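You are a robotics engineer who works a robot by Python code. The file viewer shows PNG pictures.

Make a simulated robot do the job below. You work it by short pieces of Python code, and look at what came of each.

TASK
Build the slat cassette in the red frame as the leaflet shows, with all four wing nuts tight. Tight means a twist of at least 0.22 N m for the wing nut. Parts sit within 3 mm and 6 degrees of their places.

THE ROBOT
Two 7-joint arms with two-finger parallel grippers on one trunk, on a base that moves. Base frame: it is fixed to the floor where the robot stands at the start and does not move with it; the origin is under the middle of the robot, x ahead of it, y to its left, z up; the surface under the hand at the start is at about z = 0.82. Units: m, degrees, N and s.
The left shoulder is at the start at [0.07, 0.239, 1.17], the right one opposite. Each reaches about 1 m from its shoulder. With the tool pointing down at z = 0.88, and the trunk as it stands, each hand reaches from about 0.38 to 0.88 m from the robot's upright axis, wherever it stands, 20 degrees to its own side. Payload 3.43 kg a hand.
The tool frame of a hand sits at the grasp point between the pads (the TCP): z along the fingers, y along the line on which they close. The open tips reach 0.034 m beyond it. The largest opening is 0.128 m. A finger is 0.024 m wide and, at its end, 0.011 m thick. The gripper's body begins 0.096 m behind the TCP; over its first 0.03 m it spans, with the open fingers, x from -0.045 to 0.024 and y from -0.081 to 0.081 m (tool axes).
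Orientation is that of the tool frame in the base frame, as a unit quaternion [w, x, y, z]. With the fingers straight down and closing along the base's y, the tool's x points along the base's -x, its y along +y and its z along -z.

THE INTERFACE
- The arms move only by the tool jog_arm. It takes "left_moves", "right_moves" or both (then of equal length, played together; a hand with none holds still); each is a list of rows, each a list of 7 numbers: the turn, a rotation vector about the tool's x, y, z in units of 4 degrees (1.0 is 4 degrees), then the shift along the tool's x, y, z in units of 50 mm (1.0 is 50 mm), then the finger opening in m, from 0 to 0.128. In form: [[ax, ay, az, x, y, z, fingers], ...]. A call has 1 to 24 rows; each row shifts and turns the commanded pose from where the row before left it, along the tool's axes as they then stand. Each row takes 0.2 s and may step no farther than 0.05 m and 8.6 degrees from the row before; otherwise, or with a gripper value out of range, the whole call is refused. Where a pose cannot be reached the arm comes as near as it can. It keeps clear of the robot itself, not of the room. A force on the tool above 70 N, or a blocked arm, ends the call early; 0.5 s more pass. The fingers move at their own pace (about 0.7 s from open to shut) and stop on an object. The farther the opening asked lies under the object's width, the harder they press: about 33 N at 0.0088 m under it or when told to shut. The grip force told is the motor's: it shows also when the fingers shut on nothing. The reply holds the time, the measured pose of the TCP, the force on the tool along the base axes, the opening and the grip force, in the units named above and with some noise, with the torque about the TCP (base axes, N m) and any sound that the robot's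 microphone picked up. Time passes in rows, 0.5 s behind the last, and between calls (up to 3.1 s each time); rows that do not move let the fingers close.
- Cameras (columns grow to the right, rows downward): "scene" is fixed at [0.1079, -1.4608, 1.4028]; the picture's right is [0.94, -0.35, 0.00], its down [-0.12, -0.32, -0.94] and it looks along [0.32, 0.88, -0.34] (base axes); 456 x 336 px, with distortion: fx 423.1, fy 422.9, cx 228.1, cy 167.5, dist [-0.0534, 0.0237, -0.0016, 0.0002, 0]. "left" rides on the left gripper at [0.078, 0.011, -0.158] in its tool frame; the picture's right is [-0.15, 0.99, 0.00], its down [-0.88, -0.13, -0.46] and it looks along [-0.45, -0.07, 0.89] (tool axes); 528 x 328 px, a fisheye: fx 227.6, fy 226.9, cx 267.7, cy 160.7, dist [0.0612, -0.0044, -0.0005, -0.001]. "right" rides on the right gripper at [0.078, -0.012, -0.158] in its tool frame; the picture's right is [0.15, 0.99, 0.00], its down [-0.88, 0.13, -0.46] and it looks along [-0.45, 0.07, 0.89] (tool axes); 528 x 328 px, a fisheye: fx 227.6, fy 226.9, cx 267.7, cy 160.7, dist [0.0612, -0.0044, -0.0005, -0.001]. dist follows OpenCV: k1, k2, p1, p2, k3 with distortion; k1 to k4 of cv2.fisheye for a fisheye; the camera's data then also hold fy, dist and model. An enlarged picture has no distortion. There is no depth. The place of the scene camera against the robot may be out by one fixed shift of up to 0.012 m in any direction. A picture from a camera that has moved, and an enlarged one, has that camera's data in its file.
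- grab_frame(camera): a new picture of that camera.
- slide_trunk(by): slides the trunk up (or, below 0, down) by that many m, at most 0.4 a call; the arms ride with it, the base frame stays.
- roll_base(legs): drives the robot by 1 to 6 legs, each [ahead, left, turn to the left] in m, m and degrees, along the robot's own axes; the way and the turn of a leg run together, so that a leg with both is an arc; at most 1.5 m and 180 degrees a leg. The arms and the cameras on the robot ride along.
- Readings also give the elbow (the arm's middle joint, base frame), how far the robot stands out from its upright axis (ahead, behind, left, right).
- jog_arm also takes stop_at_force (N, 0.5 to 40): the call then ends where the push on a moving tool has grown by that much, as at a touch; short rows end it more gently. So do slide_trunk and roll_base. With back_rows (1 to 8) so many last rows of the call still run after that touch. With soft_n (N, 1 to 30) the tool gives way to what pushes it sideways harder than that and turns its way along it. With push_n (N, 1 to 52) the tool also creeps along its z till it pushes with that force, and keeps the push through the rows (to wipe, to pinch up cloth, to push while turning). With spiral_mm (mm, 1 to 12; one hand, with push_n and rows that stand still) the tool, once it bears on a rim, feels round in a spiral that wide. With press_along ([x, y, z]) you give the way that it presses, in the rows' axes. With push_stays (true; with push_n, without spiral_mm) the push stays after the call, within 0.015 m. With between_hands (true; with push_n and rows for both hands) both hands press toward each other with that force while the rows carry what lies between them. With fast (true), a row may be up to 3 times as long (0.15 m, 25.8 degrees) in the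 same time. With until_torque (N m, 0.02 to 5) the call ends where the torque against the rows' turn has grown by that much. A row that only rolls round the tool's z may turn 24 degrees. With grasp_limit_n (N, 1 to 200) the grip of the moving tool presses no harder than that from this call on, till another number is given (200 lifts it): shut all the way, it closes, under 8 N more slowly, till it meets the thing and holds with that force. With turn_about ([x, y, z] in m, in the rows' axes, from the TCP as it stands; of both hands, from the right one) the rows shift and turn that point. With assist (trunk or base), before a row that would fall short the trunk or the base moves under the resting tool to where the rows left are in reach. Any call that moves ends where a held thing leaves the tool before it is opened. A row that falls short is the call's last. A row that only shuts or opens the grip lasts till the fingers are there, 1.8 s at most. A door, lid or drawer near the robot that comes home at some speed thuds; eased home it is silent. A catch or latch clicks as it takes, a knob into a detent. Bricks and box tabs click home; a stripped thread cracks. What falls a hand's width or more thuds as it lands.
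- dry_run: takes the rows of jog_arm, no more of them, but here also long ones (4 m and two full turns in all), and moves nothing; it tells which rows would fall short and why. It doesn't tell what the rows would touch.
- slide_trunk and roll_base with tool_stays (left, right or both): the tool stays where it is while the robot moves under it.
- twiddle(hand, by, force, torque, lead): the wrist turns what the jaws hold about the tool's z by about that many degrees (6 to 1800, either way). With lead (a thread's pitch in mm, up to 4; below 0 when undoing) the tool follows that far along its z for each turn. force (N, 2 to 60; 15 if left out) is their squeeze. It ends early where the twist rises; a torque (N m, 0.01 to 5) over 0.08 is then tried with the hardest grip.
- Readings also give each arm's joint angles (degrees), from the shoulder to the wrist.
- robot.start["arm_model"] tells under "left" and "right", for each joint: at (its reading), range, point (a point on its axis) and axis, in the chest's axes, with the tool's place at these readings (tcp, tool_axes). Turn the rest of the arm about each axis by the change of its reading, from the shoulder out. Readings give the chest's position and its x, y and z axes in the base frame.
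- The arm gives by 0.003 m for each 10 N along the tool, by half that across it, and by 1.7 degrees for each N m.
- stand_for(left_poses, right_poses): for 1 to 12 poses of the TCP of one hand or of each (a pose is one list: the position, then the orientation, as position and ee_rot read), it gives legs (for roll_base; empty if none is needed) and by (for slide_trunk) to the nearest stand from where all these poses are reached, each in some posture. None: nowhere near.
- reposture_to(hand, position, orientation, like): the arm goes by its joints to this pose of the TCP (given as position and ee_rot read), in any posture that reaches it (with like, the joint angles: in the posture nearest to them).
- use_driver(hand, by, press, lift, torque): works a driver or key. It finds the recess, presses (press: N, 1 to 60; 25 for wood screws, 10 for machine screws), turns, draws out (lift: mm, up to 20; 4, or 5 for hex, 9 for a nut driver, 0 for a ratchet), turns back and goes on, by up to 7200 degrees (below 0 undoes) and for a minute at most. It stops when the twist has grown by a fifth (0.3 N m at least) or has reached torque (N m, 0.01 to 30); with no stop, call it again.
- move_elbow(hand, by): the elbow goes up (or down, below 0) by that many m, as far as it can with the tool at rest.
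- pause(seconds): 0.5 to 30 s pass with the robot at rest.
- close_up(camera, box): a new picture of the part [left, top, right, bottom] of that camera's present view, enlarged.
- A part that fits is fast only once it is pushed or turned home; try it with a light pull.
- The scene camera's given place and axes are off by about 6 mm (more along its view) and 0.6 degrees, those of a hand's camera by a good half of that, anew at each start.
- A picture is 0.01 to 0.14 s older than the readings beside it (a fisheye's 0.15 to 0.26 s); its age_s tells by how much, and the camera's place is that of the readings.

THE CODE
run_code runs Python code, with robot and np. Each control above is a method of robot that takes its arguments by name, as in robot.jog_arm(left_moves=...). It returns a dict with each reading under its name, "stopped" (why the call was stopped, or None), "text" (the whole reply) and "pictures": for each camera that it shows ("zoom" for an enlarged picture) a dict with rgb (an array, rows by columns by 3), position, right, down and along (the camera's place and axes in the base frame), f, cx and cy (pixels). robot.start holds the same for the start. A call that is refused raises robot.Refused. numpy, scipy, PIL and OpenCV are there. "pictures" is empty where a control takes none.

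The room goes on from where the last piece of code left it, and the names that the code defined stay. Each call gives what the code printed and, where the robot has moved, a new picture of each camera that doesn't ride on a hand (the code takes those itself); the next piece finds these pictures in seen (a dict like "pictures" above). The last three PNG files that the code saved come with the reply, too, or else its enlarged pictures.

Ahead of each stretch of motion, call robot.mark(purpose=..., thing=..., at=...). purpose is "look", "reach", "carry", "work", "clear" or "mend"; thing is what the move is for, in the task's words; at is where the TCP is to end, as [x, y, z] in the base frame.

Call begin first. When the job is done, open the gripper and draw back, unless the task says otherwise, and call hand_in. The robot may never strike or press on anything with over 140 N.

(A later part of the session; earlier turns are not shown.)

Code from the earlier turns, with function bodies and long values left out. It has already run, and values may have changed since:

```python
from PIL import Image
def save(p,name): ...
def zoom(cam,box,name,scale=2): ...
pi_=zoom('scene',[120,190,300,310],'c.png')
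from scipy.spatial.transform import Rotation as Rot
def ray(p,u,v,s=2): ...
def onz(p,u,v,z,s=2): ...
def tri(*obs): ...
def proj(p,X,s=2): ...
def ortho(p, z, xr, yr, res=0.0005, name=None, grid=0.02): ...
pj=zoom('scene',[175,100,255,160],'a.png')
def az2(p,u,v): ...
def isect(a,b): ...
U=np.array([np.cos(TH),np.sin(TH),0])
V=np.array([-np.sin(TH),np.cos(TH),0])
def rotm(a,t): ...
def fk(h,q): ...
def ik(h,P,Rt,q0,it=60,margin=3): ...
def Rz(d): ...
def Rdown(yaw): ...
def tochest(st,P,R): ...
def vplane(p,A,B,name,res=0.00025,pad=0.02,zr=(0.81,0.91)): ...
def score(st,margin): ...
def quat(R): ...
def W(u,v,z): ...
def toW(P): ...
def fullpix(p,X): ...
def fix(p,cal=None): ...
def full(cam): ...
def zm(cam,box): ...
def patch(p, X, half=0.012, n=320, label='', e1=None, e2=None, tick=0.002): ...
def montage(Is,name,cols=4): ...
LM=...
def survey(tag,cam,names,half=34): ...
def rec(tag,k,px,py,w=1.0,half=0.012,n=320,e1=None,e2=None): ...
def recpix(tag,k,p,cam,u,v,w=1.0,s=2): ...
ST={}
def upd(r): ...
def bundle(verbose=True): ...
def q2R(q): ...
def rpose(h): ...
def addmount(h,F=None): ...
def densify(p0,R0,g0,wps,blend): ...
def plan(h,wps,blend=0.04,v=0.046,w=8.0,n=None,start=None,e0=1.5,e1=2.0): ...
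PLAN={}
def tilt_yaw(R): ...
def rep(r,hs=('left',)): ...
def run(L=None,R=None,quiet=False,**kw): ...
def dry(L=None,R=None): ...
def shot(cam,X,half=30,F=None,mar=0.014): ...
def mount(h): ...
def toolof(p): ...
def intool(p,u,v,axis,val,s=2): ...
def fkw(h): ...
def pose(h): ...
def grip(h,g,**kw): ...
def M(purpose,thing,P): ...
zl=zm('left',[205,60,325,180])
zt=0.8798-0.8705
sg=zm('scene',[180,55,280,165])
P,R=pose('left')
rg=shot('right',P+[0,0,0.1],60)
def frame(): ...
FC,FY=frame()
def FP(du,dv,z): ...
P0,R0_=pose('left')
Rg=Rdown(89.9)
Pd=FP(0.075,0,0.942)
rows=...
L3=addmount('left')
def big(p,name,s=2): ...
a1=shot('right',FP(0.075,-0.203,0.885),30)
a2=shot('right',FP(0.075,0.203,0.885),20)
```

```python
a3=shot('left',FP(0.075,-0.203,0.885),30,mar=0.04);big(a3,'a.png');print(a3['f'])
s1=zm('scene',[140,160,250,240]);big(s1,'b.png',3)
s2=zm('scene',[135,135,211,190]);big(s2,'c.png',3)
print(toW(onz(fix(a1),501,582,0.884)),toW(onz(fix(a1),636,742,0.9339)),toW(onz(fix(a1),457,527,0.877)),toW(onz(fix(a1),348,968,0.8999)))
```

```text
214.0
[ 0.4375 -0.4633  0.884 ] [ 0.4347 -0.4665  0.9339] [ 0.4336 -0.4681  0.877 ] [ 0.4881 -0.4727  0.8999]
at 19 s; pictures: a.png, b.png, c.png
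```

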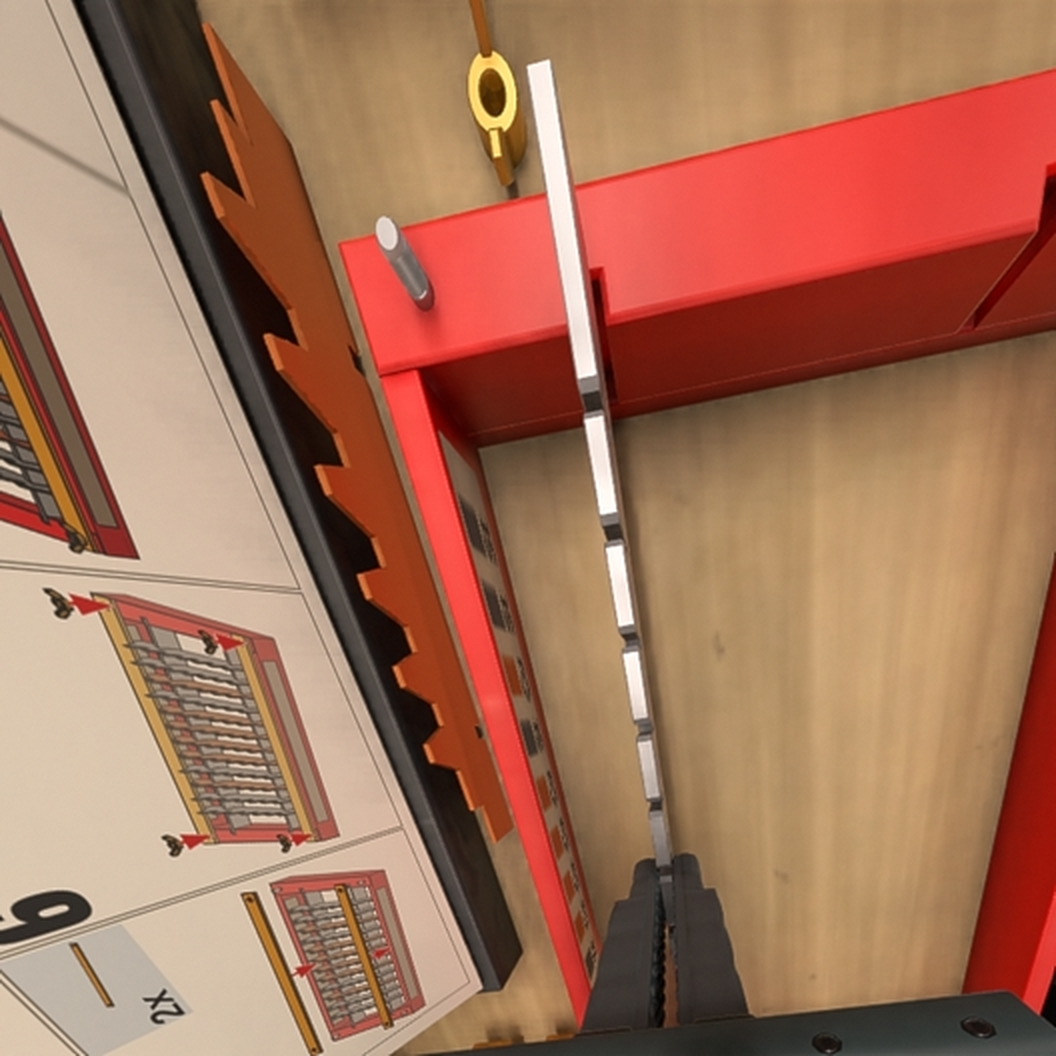

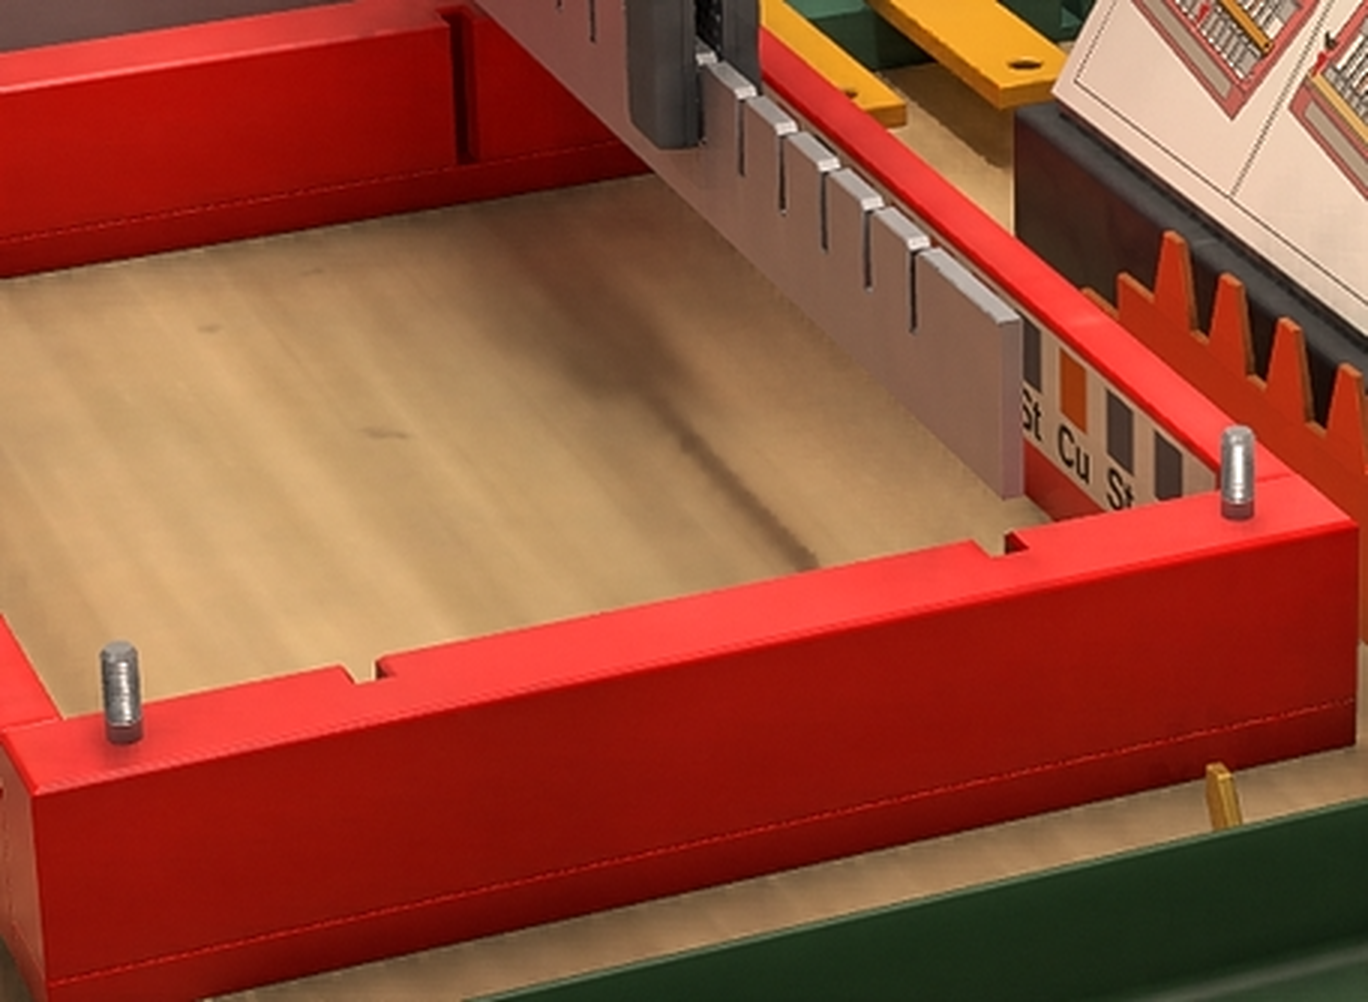

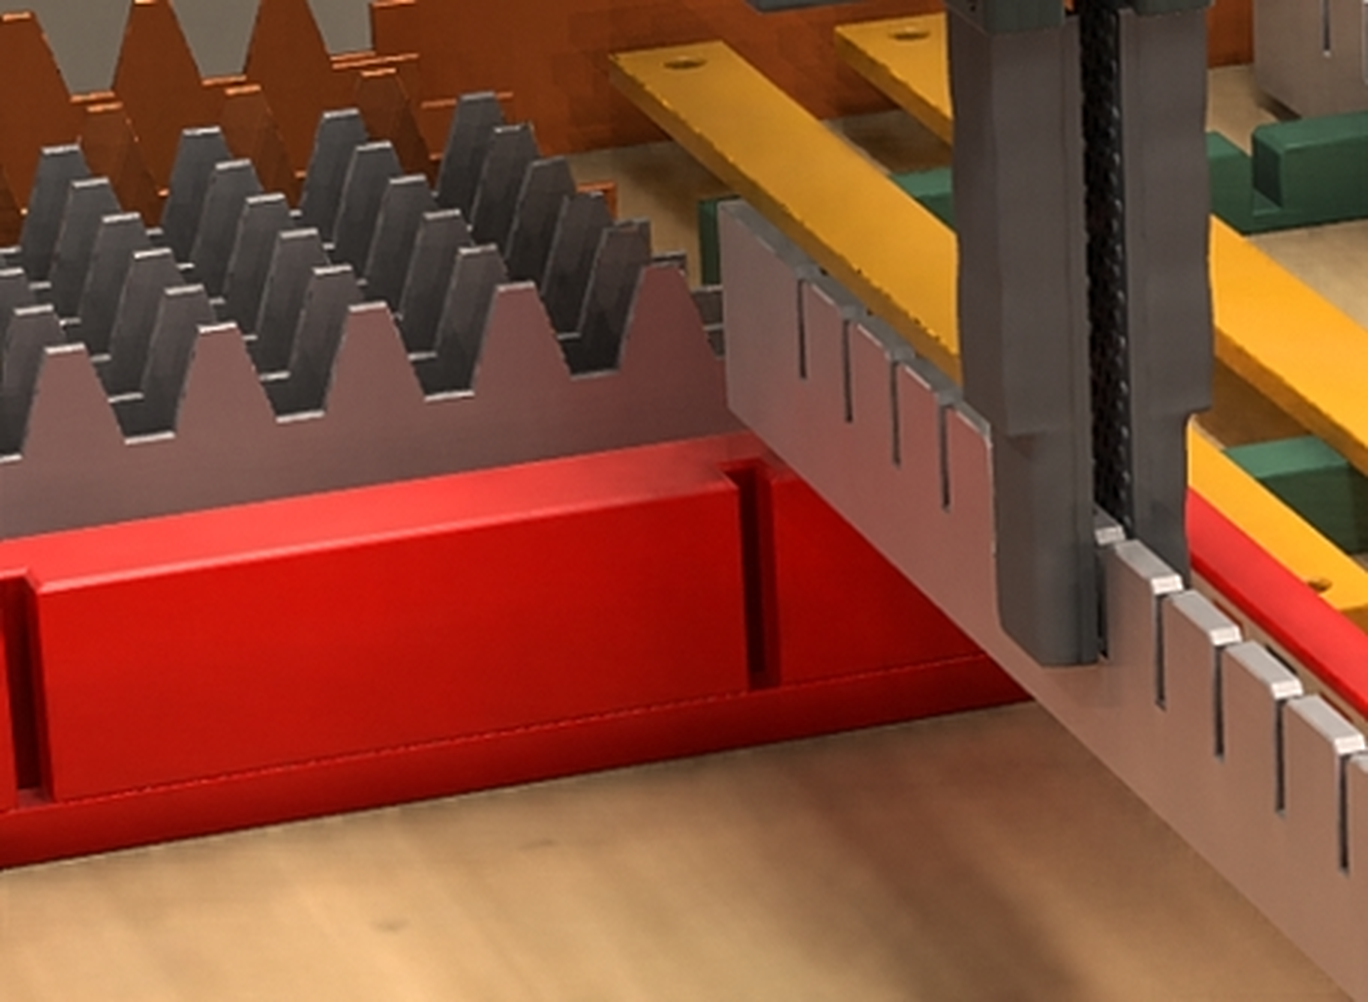

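```python
recpix('S','sNR',s1,'scene',118,648,0.4,3);recpix('S','sFR',s1,'scene',1237,431,0.4,3);recpix('S','h2R',s1,'scene',1024,65,0.3,3)
recpix('S','h1L',s2,'scene',684,63,0.3,3);recpix('S','h2L',s2,'scene',908,34,0.3,3);recpix('S','h1R',s2,'scene',1318,584,0.2,3)
recpix('S','sFL',pj,'scene',177,587,0.4,2);recpix('S','sNR',pi_,'scene',152,140,0.3,2);recpix('S','sFR',pi_,'scene',605,52,0.3,2)
recpix('S','c1L',pj,'scene',257,350,0.3,2);recpix('S','c2L',pj,'scene',346,339,0.3,2)
recpix('L3','sFR',a3,'left',387,233,0.5)
bundle()
FC,FY=frame();print(FC,FY)
def toF(P):
    w=toW(P);a=np.radians(FY);d=w[:2]-FC[:2];return np.array([d[0]*np.cos(a)+d[1]*np.sin(a),-d[0]*np.sin(a)+d[1]*np.cos(a),w[2]])
X,e=tri((fix(a1),636,742),(fix(a3),539,63),(fix(s1),1010,321,3));print('right top',toF(X),e)
X,e=tri((fix(a1),501,582),(fix(s1),1012,497,3));print('right bottom',toF(X),e)
print('slot R end',toF(onz(fix(a1),457,527,0.877)),toF(onz(fix(s1),998,554,0.877,3)),'slot corner',toF(onz(fix(a3),604,267,0.877)))
o,d=ray(fix(s2),729,203,3);t=((FP(0,0.203,0)-o)@V)/(d@V);print('left top',toF(o+t*d))
o,d=ray(fix(s2),741,462,3);t=((FP(0,0.2065,0)-o)@V)/(d@V);print('left slot',toF(o+t*d))
print('tool',toF(pose('left')[0]))
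```

```text
big S h2L 0.0006362490437619606
  big S h1R 0.0029190938027068
chi2 62.66772527989726
left [-1.9034  0.6055 -0.663 ] [-0.0709 -0.0317 -0.1864] sd [0.4 0.9 1.6] [0.07 0.06 0.09]
right [3.6061 1.0045 0.8095] [-0.0501 -0.1968  0.0136] sd [1.  1.1 1.6] [0.07 0.06 0.08]
scene [-1.1894  8.6978  6.5774] [-0.255   0.0865  0.3882] sd [2.3 2.  2.6] [0.04 0.08 0.09]
c1L [0.6527 0.311  0.87  ] [0.7 0.8 1.9]
c1R [ 0.6517 -0.0986  0.8709] [0.5 0.5 1.9]
c2L [0.6926 0.3107 0.8701] [0.7 0.8 1.9]
c2R [ 0.6916 -0.0987  0.8706] [0.6 0.5 1.9]
h1L [0.5379 0.3158 0.851 ] [0.7 0.7 1.9]
h1R [ 0.537  -0.1032  0.851 ] [0.5 0.4 1.9]
h2L [0.5977 0.3156 0.851 ] [0.7 0.7 1.9]
h2R [ 0.5967 -0.1033  0.851 ] [0.5 0.4 1.9]
sFL [ 0.4883 -0.0532  0.9   ] [0.4 0.4 1.8]
sFR [ 0.4873 -0.4722  0.9   ] [0.7 0.7 1.8]
sNL [ 0.2268 -0.0526  0.9   ] [0.6 0.6 1.9]
sNR [ 0.2258 -0.4716  0.9   ] [0.8 0.8 1.9]
L0 [-0.01  0.2   0.27] [-0.048  0.072 -0.113]
L1 [-0.06  0.24 -0.37] [-0.018 -0.016 -0.03 ]
L2 [ 0.1  -0.31  0.29] [0.028 0.002 0.059]
L3 [-0.09  0.04 -0.  ] [-0.002 -0.006 -0.011]
R0 [-0.15  0.32 -0.47] [0.021 0.043 0.051]
R1 [-0.29  0.01 -0.82] [-0.04   0.027  0.009]
R2 [ 0.42 -0.07  0.95] [ 0.031 -0.049 -0.021]
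S [-0.  0.  0.] [-0.  0.  0.]
[ 0.357  -0.2624  0.9   ] -0.14074216291651728
right top [ 0.0771 -0.2041  0.9349] [0.0007, 0.0003, 0.0006]
right bottom [ 0.0766 -0.2054  0.8927] [0.0005, 0.0005]
slot R end [ 0.0767 -0.2057  0.877 ] [ 0.0741 -0.2012  0.877 ] slot corner [ 0.0697 -0.2074  0.877 ]
left top [0.0749 0.2032 0.9353]
left slot [0.0756 0.2067 0.879 ]
tool [ 0.0765 -0.001   0.9432]
at 19 s; pictures: none, as the robot has not moved
```

```python
def lower(h,P,R,g,step=0.005,first=0.008,force=8,**kw):
    p0,R0=pose(h);rows=[]
    tot=p0[2]-P[2];first=min(first,tot)
    p1=np.array([P[0],P[1],p0[2]-first])
    rows.append([float(x) for x in np.r_[np.degrees(Rot.from_matrix(R0.T@R).as_rotvec())/4,R0.T@(p1-p0)/0.05,g]])
    n=int(np.ceil((tot-first)/step-1e-6))
    for i in range(n):rows.append([float(x) for x in np.r_[0,0,0,R.T@np.array([0,0,-(tot-first)/n])/0.05,g]])
    return run(rows if h=='left' else None,rows if h=='right' else None,stop_at_force=force,**kw)
p,R=pose('left')
P=FP(0.0761,-0.0005,0.881)
r=lower('left',P,Rz(-0.15)@R,0.0)
a1=shot('right',FP(0.075,-0.203,0.885),30);big(a1,'a.png')
s2=zm('scene',[140,150,250,230]);big(s2,'b.png',3)
```

```text
left W [ 0.432  -0.2617  0.9103] yaw,tu,tv [89.68 -0.55  0.7 ] F [-1.4 -0.5 -1.9] T [0.15 0.03 0.03] gap 0.0056 33.2 q [75.4, 17.5, -96.0, 100.0, -105.2, 82.9, 10.1]
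  t 21.1 stopped: stopped in row 9 (left hand): the force on the tool changed by as much as was asked; the commanded pose now lies on the row's line, as far along as the tool got ["left joints allow a turn about the tool's z of: [180.0, -180.0]", "stopped in row 9 (left hand): the force on the tool changed by as much as was asked; the commanded pose now lies on the row's line, as far along as the tool got"]
at 21 s; pictures: scene, a.png, b.png
```

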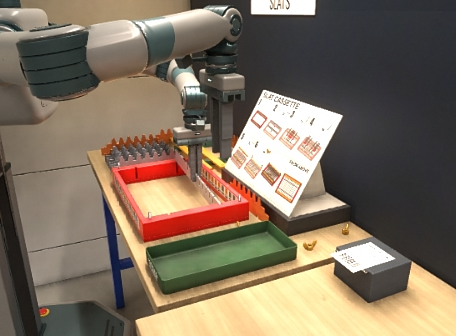

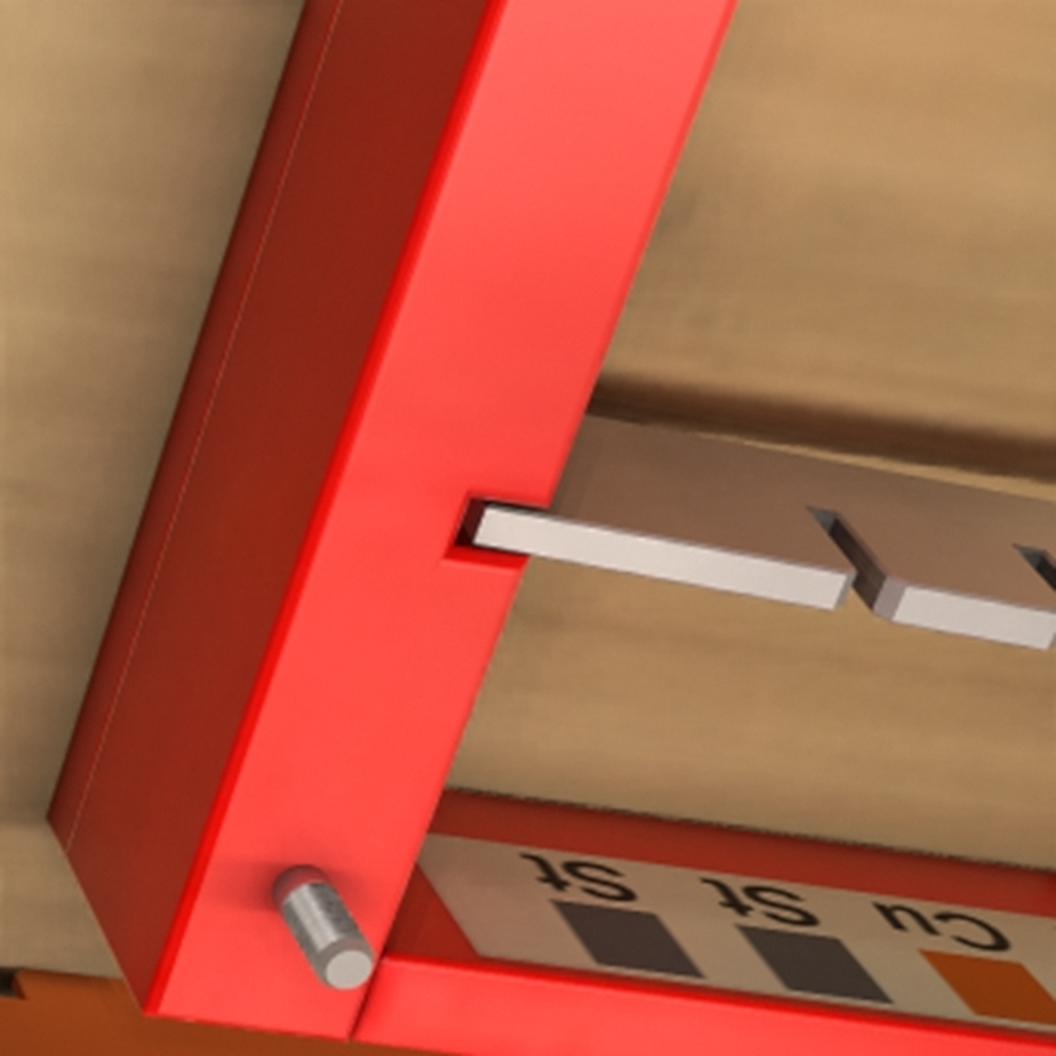

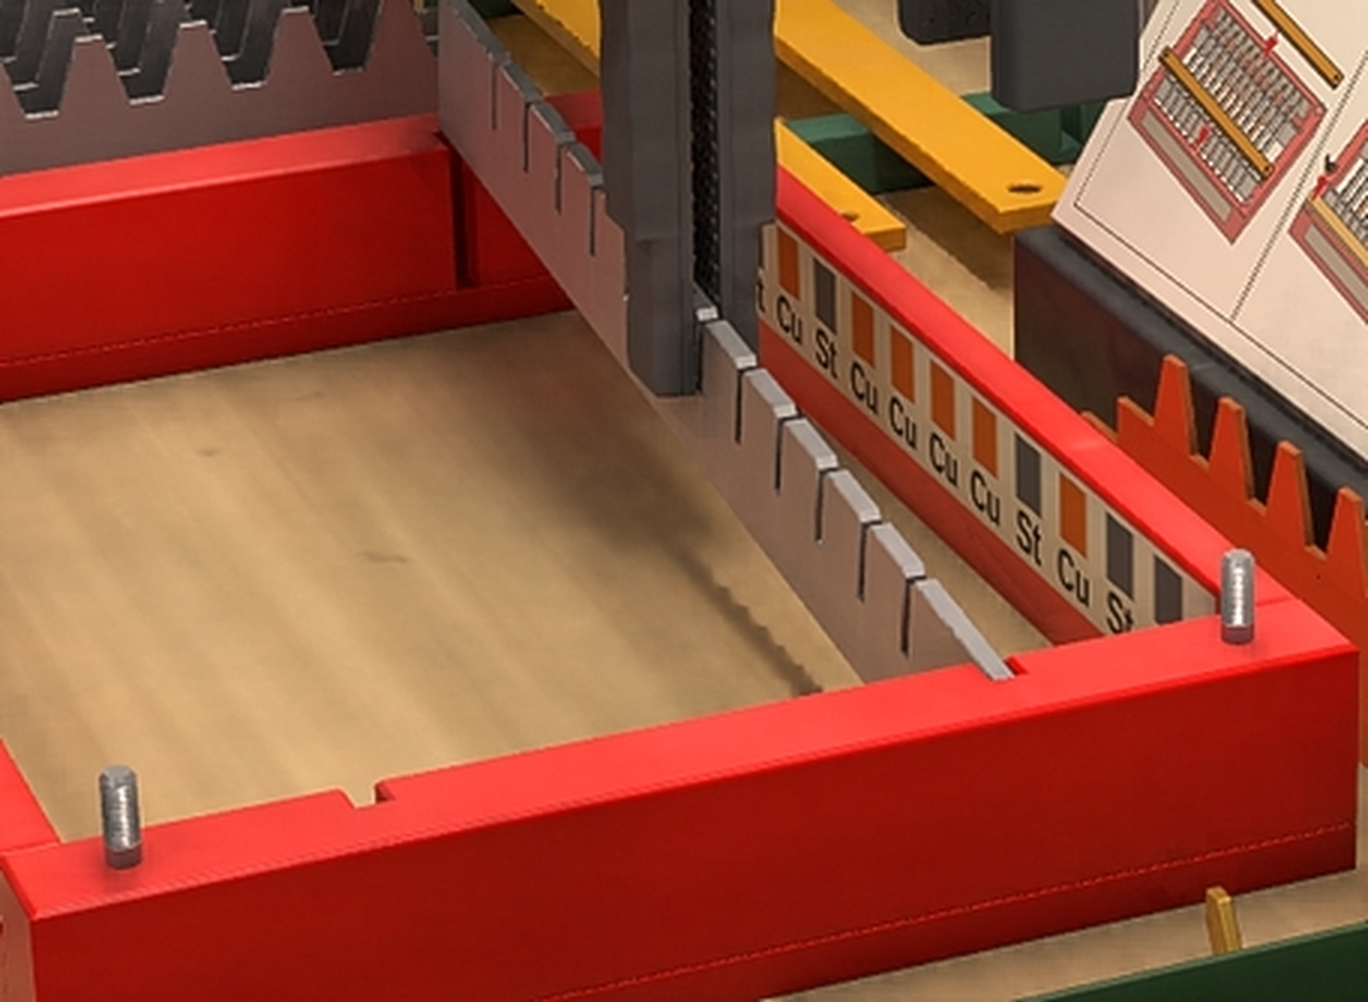

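```python
a2=shot('right',FP(0.075,0.203,0.885),14);big(a2,'a.png')
s2=zm('scene',[155,145,205,181]);big(s2,'b.png',3)
F=full('left');save(F,'l.png')
X,e=tri((fix(a1),479,524),(fix(zm('scene',[140,150,250,230])),1001,677,3));print('right top',toF(X),e)
```

```text
right top [ 0.0746 -0.2041  0.8786] [0.0008, 0.0008]
at 21 s; pictures: a.png, b.png, l.png
```

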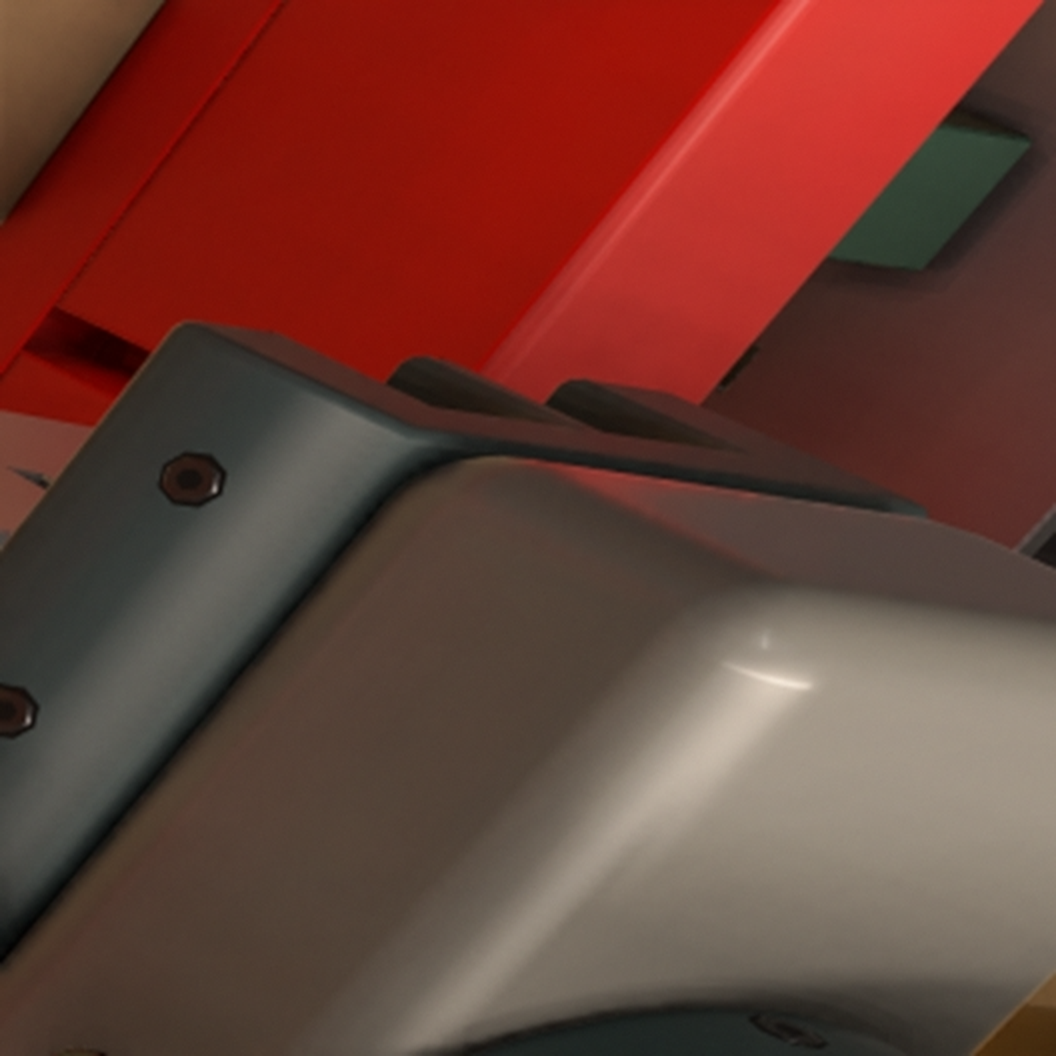

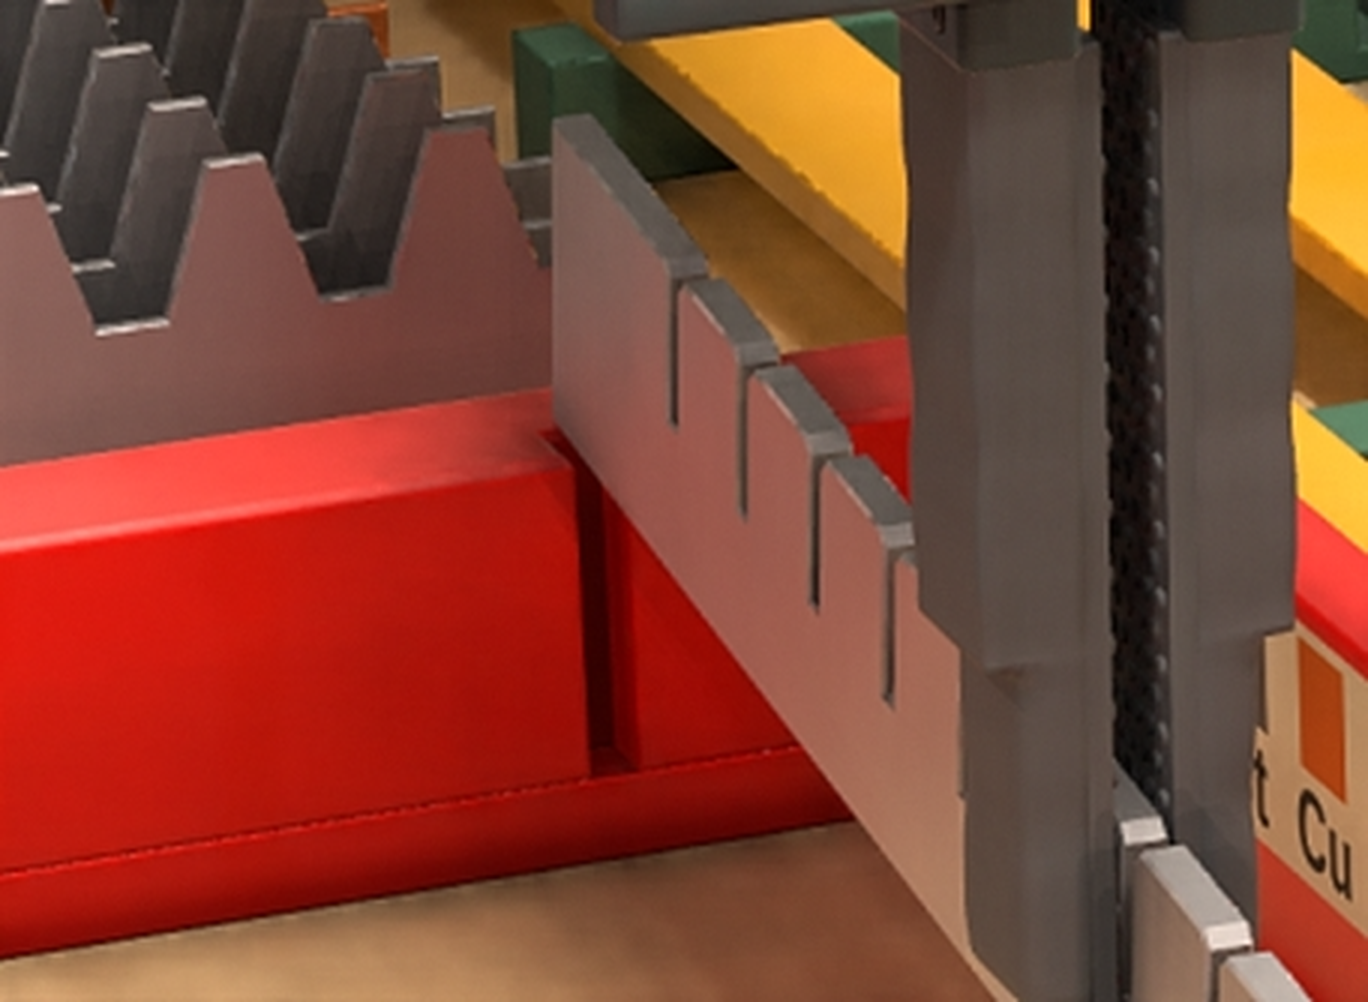

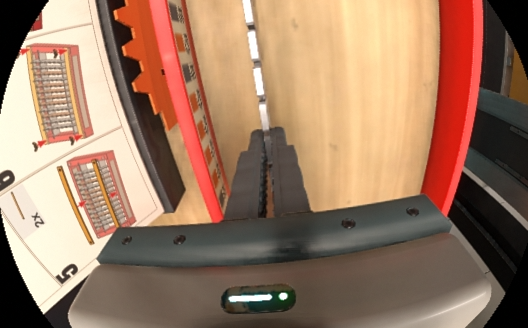

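```python
print('left corner',toF(onz(fix(s2),553,418,0.879,3)),'slot corner',toF(onz(fix(s2),540,431,0.879,3)))
def rows_to(h,poses,g,start=None):
    pp,Rp=start or pose(h);rows=[]
    for p,R in poses:
        rows.append([float(x) for x in np.r_[np.degrees(Rot.from_matrix(Rp.T@R).as_rotvec())/4,Rp.T@(p-pp)/0.05,g]]);pp,Rp=p,R
    return rows
def about(p,R,C,axis,deg,shift=np.zeros(3)):
    Q=rotm(axis,np.radians(deg));return C+Q@(p-C)+shift,Q@R
p,R=pose('left');C=FP(0.075,0.2075,0.879)
M('mend','first comb',FP(0.075,0,0.885))
ps=[about(p,R,C,U,-4.7*t,np.array([0,0,0.001])*min(1,2*t)) for t in(0.15,0.45,0.8,1)]
print(toF(ps[-1][0]),tilt_yaw(ps[-1][1]))
r=run(rows_to('left',ps,0.0))
p,R=pose('left')
r=run(rows_to('left',[(p-V*0.0008*i,R) for i in range(1,8)],0.0),stop_at_force=3)
a1=shot('right',FP(0.075,-0.203,0.885),30);big(a1,'a.png')
s2=zm('scene',[155,145,205,181]);big(s2,'b.png',3)
```

```text
left corner [0.0738 0.2115 0.879 ] slot corner [0.0706 0.2073 0.879 ]
[0.075  0.0042 0.9281] [89.6803 -0.5542 -4.0009]
left W [ 0.4317 -0.2572  0.9257] yaw,tu,tv [89.6  -0.23 -4.25] F [-1.6  0.1 -3.1] T [ 0.1   0.09 -0.23] gap 0.0056 32.7 q [75.5, 20.9, -94.1, 104.2, -106.2, 80.3, 10.5]
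  t 22.3 stopped: None ["left joints allow a turn about the tool's z of: [180.0, -180.0]"]
left W [ 0.4337 -0.2602  0.926 ] yaw,tu,tv [89.58 -0.39 -4.21] F [-0.1 -0.2 -3.4] T [ 0.01  0.05 -0.11] gap 0.0056 33.2 q [75.6, 20.6, -94.0, 103.8, -106.0, 80.3, 10.2]
  t 23.8 stopped: stopped in row 5 (left hand): the force on the tool changed by as much as was asked; the commanded pose now lies on the row's line, as far along as the tool got ["left joints allow a turn about the tool's z of: [180.0, -180.0]", "stopped in row 5 (left hand): the force on the tool changed by as much as was asked; the commanded pose now lies on the row's line, as far along as the tool got"]
at 24 s; pictures: scene, a.png, b.png
```

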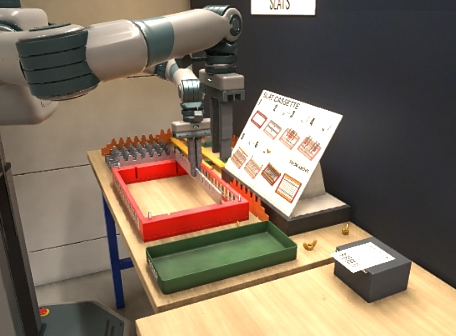

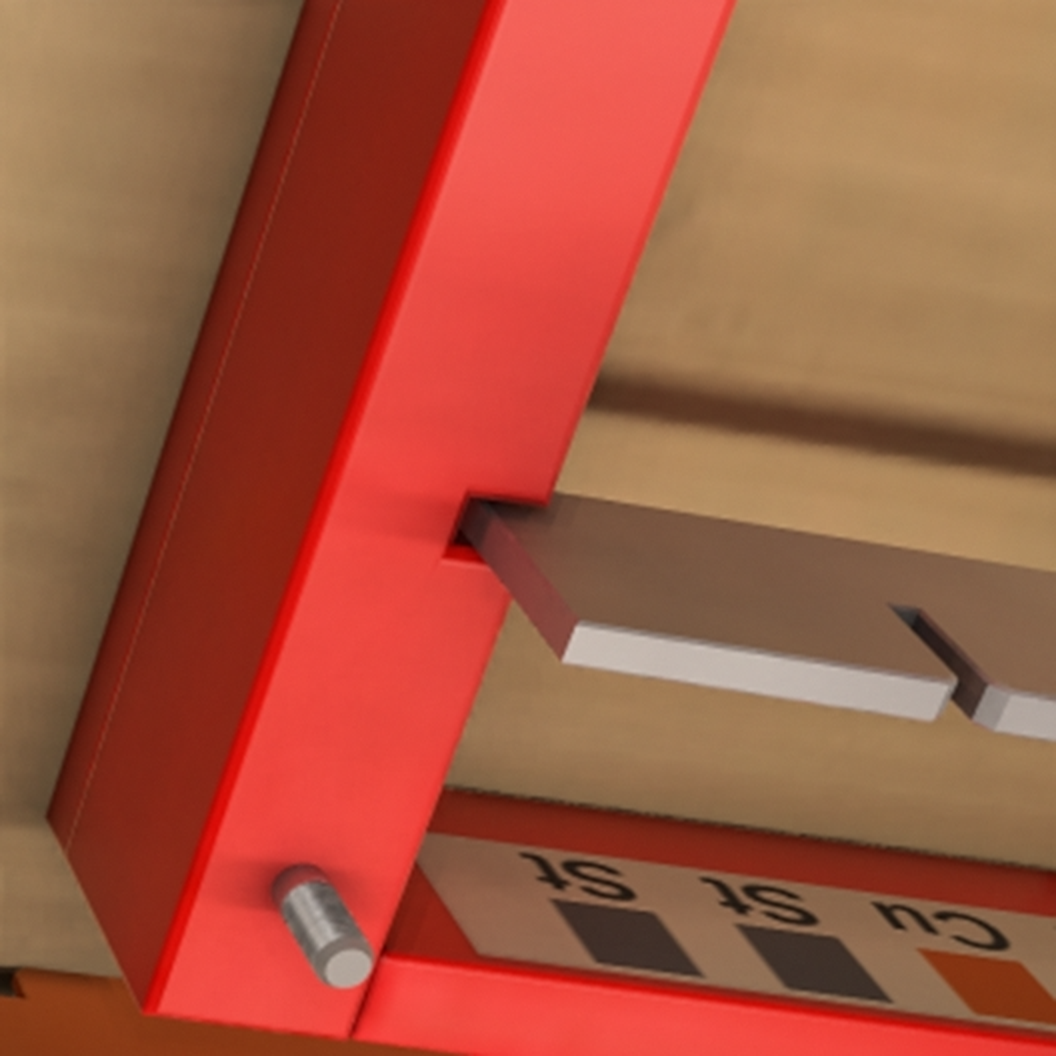

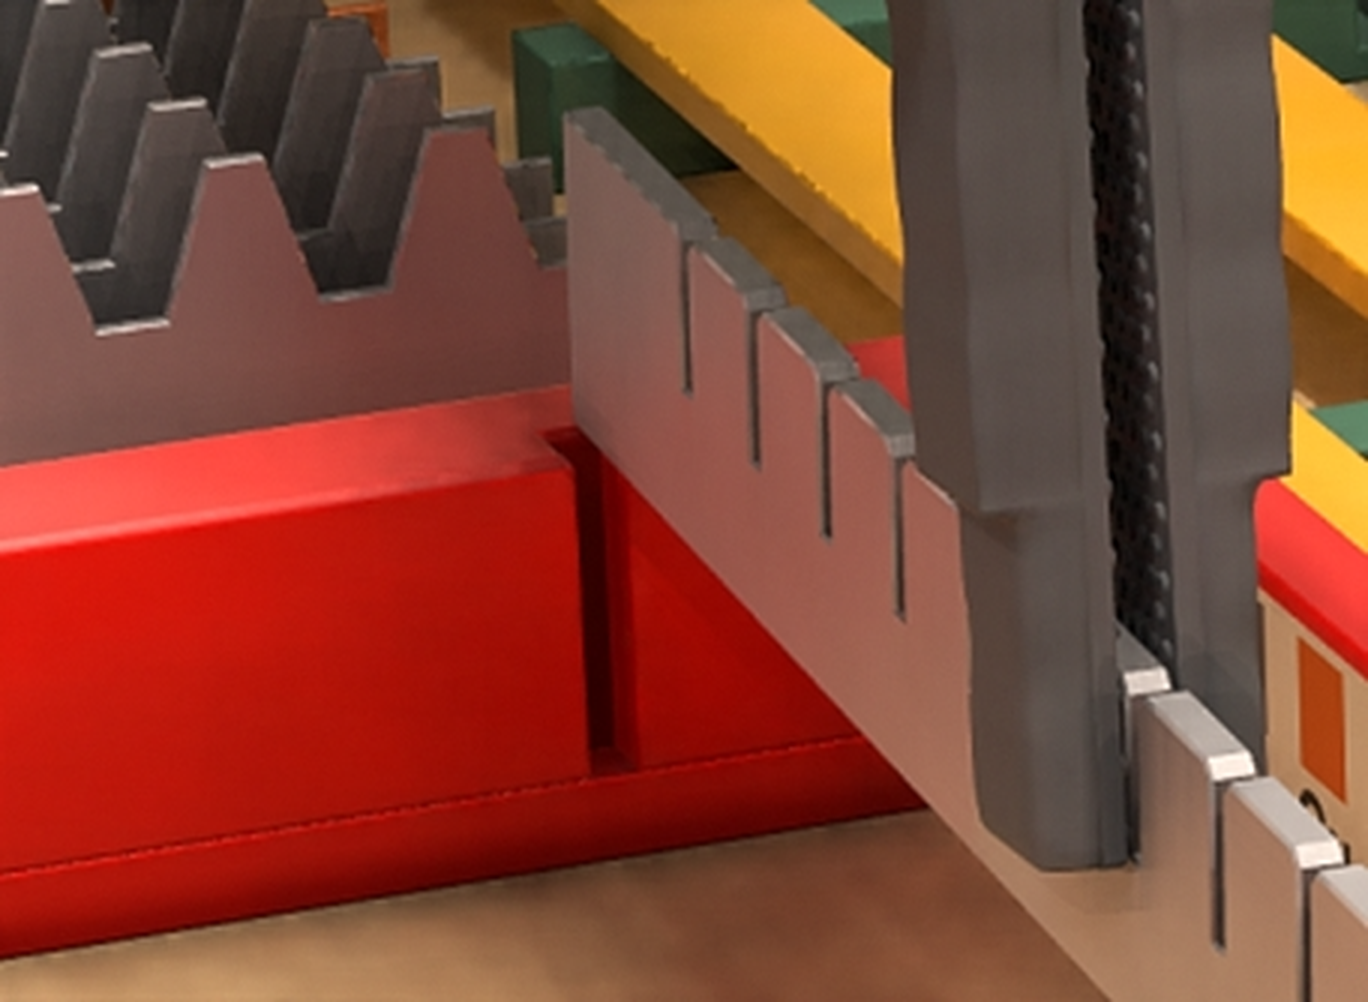

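```python
print('reading',toF(ST['left_position']),tilt_yaw(q2R(ST['left_ee_rot'])),'cam',toF(pose('left')[0]))
s1=zm('scene',[190,175,250,219]);big(s1,'b.png',3)
a3=shot('left',FP(0.075,-0.203,0.9),30,mar=0.03);big(a3,'a.png')
```

```text
reading [0.0761 0.0013 0.9262] [89.5962 -0.4139 -4.2838] cam [0.0767 0.0024 0.926 ]
at 24 s; pictures: b.png, a.png
```

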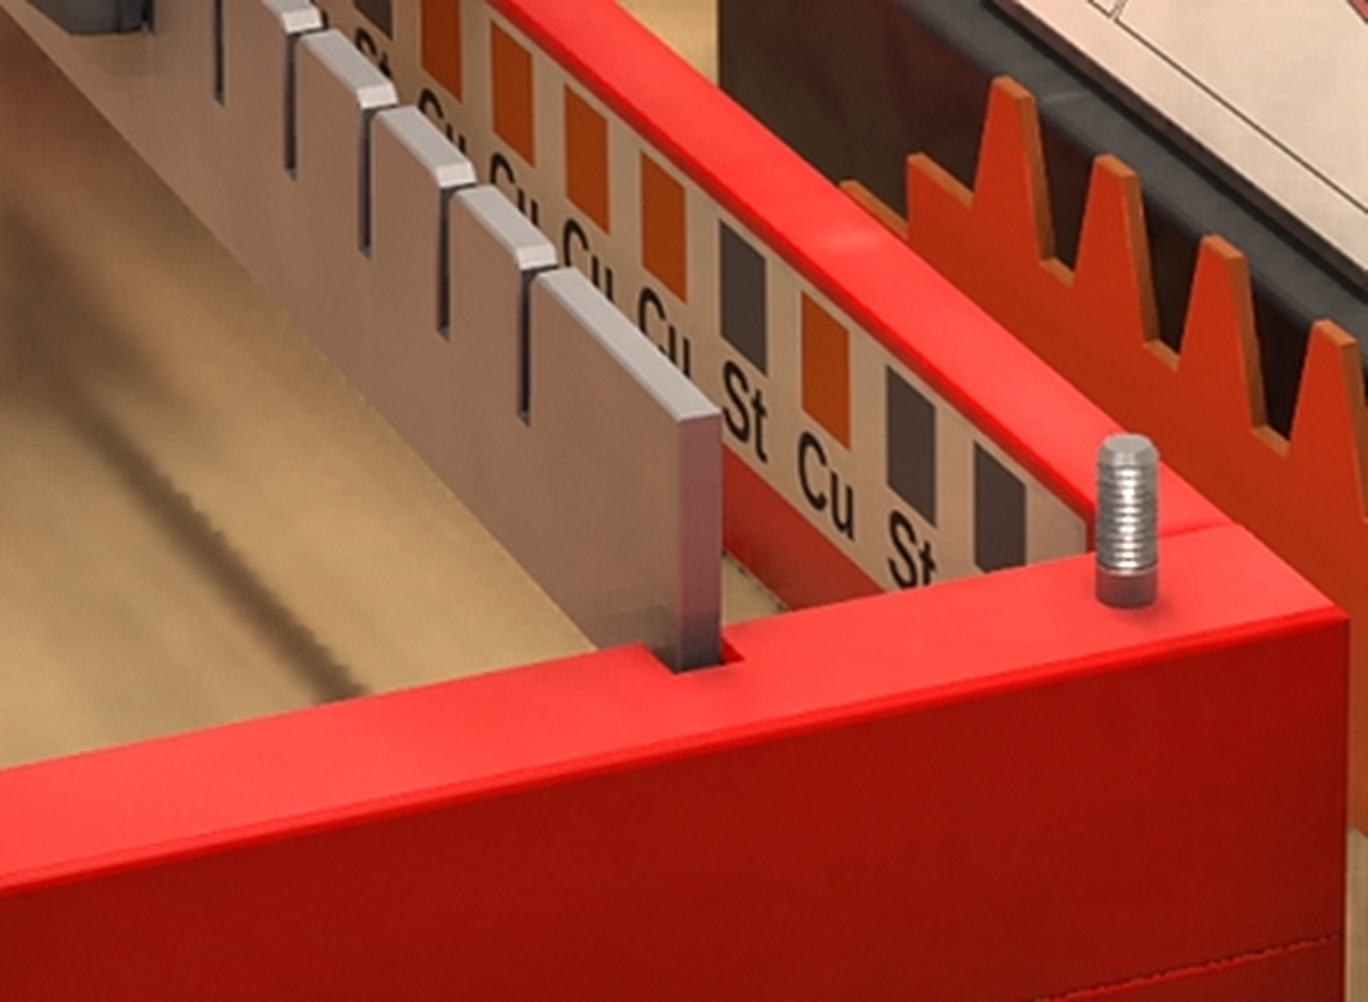

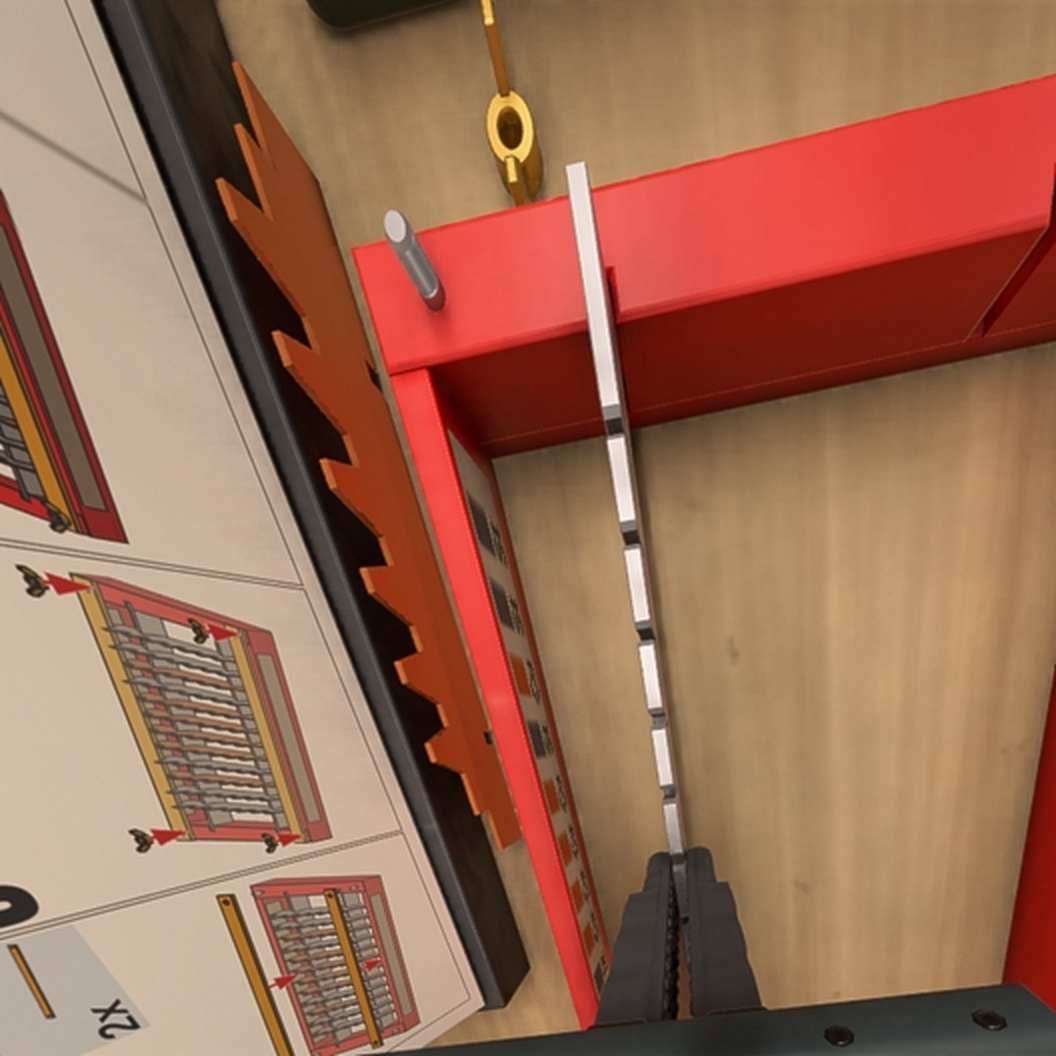

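```python
def rep(r,hs=('left',)):
    for h in hs:
        p,R=pose(h);print(h,'W',toW(p),'F',toF(p)[:2],'rd',(toW(r[h+'_position'])-toW(p)),'yaw,tu,tv',tilt_yaw(R).round(2),'\n   force',toW(r[h+'_force']).round(1),'T',toW(r[h+'_wrist_torque']).round(2),'gap',r[h+'_finger_gap'],r[h+'_grip_force'],'q',r[h+'_joint angles'])
    ex=[l for l in r['text'].split('\n') if not l.startswith(('left_','right_','time','trunk tr','robot x','stands','chest','left joints','right joints')) and l!=r['stopped']]
    print('   t',r['time'],'stopped:',(r['stopped'] or '')[:90],ex)
p,R=pose('left')
r=run(rows_to('left',[(p-U*0.0014-V*0.0006,R),(p-U*0.0014-V*0.0006,R)],0.0))
s2=zm('scene',[155,145,205,181]);big(s2,'b.png',3)
```

```text
left W [ 0.4313 -0.2596  0.927 ] F [0.0743 0.003 ] rd [-0.0002 -0.0013 -0.0001] yaw,tu,tv [89.87 -0.16 -4.38] 
   force [-0.3 -1.8 -2.2] T [ 0.15 -0.04 -0.06] gap 0.0056 32.5 q [75.5, 20.7, -94.0, 104.2, -106.5, 80.1, 10.9]
   t 24.7 stopped:  []
at 25 s; pictures: scene, b.png
```

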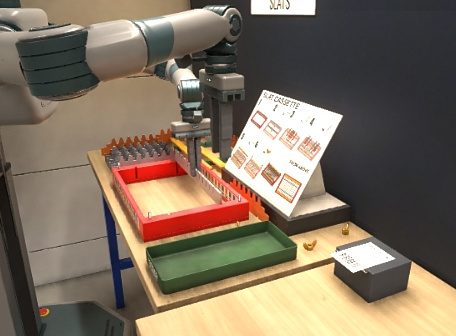

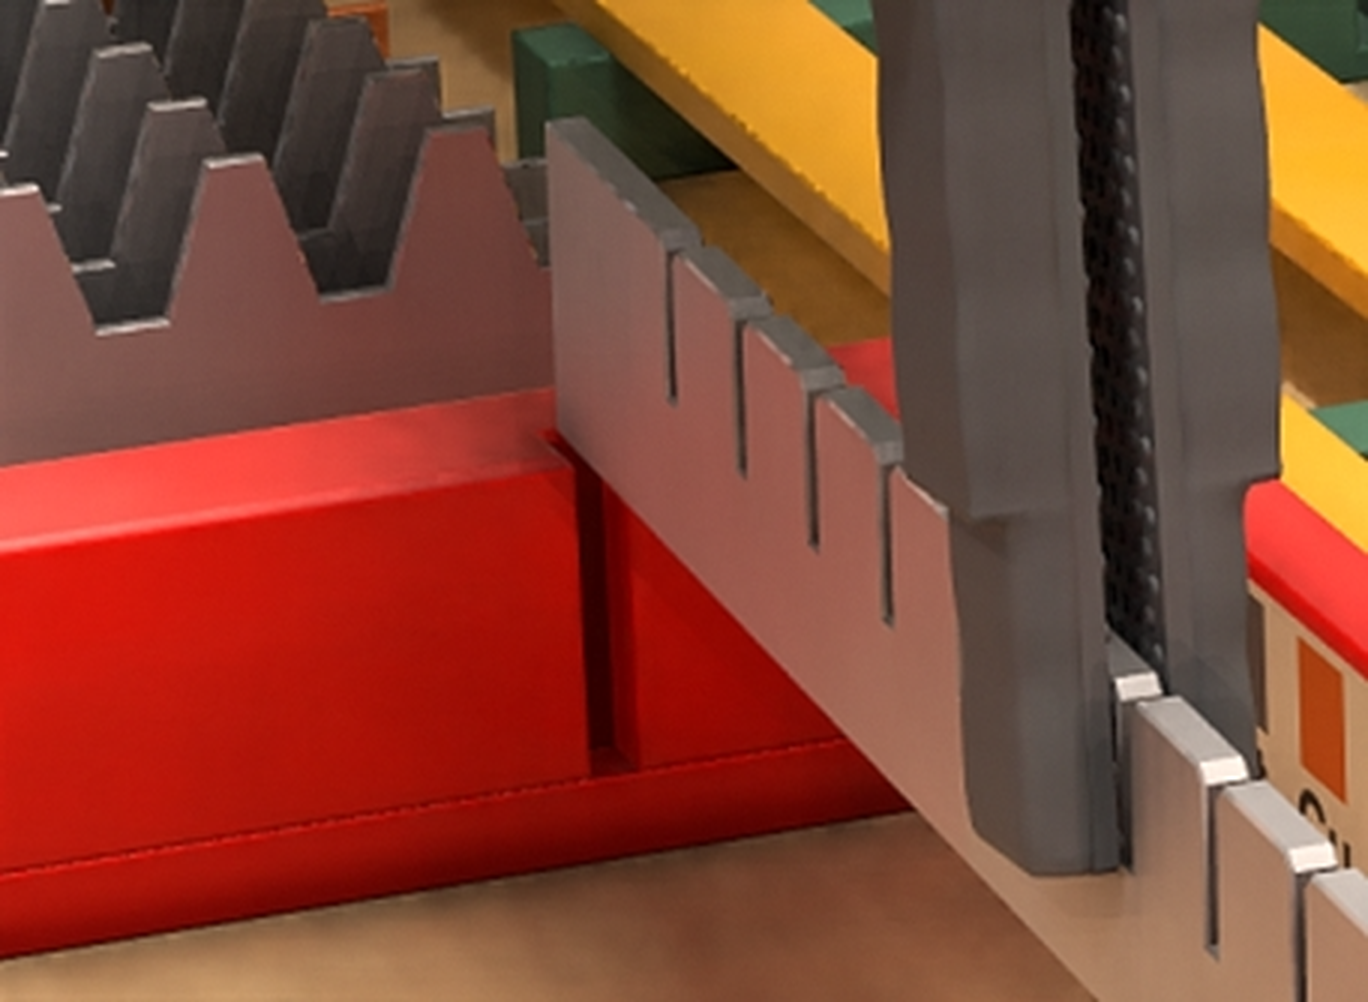

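```python
p,R=pose('left');C=FP(0.075,-0.205,0.875)
ps=[(p-V*0.001,R)]+[about(p,R,C,U,-0.8*t,-V*0.001) for t in(0.33,0.66,1,1,1)]
r=run(rows_to('left',ps,0.0))
s2=zm('scene',[155,145,205,181]);big(s2,'b.png',3)
```

```text
left W [ 0.4319 -0.2618  0.9244] F [0.0749 0.0008] rd [-0.0008 -0.0001 -0.0005] yaw,tu,tv [89.79 -0.02 -4.64] 
   force [-0.6 -1.8 -1. ] T [0.36 0.03 0.  ] gap 0.0056 32.9 q [75.3, 20.6, -94.1, 104.2, -106.8, 79.9, 11.0]
   t 26.0 stopped:  []
at 26 s; pictures: scene, b.png
```

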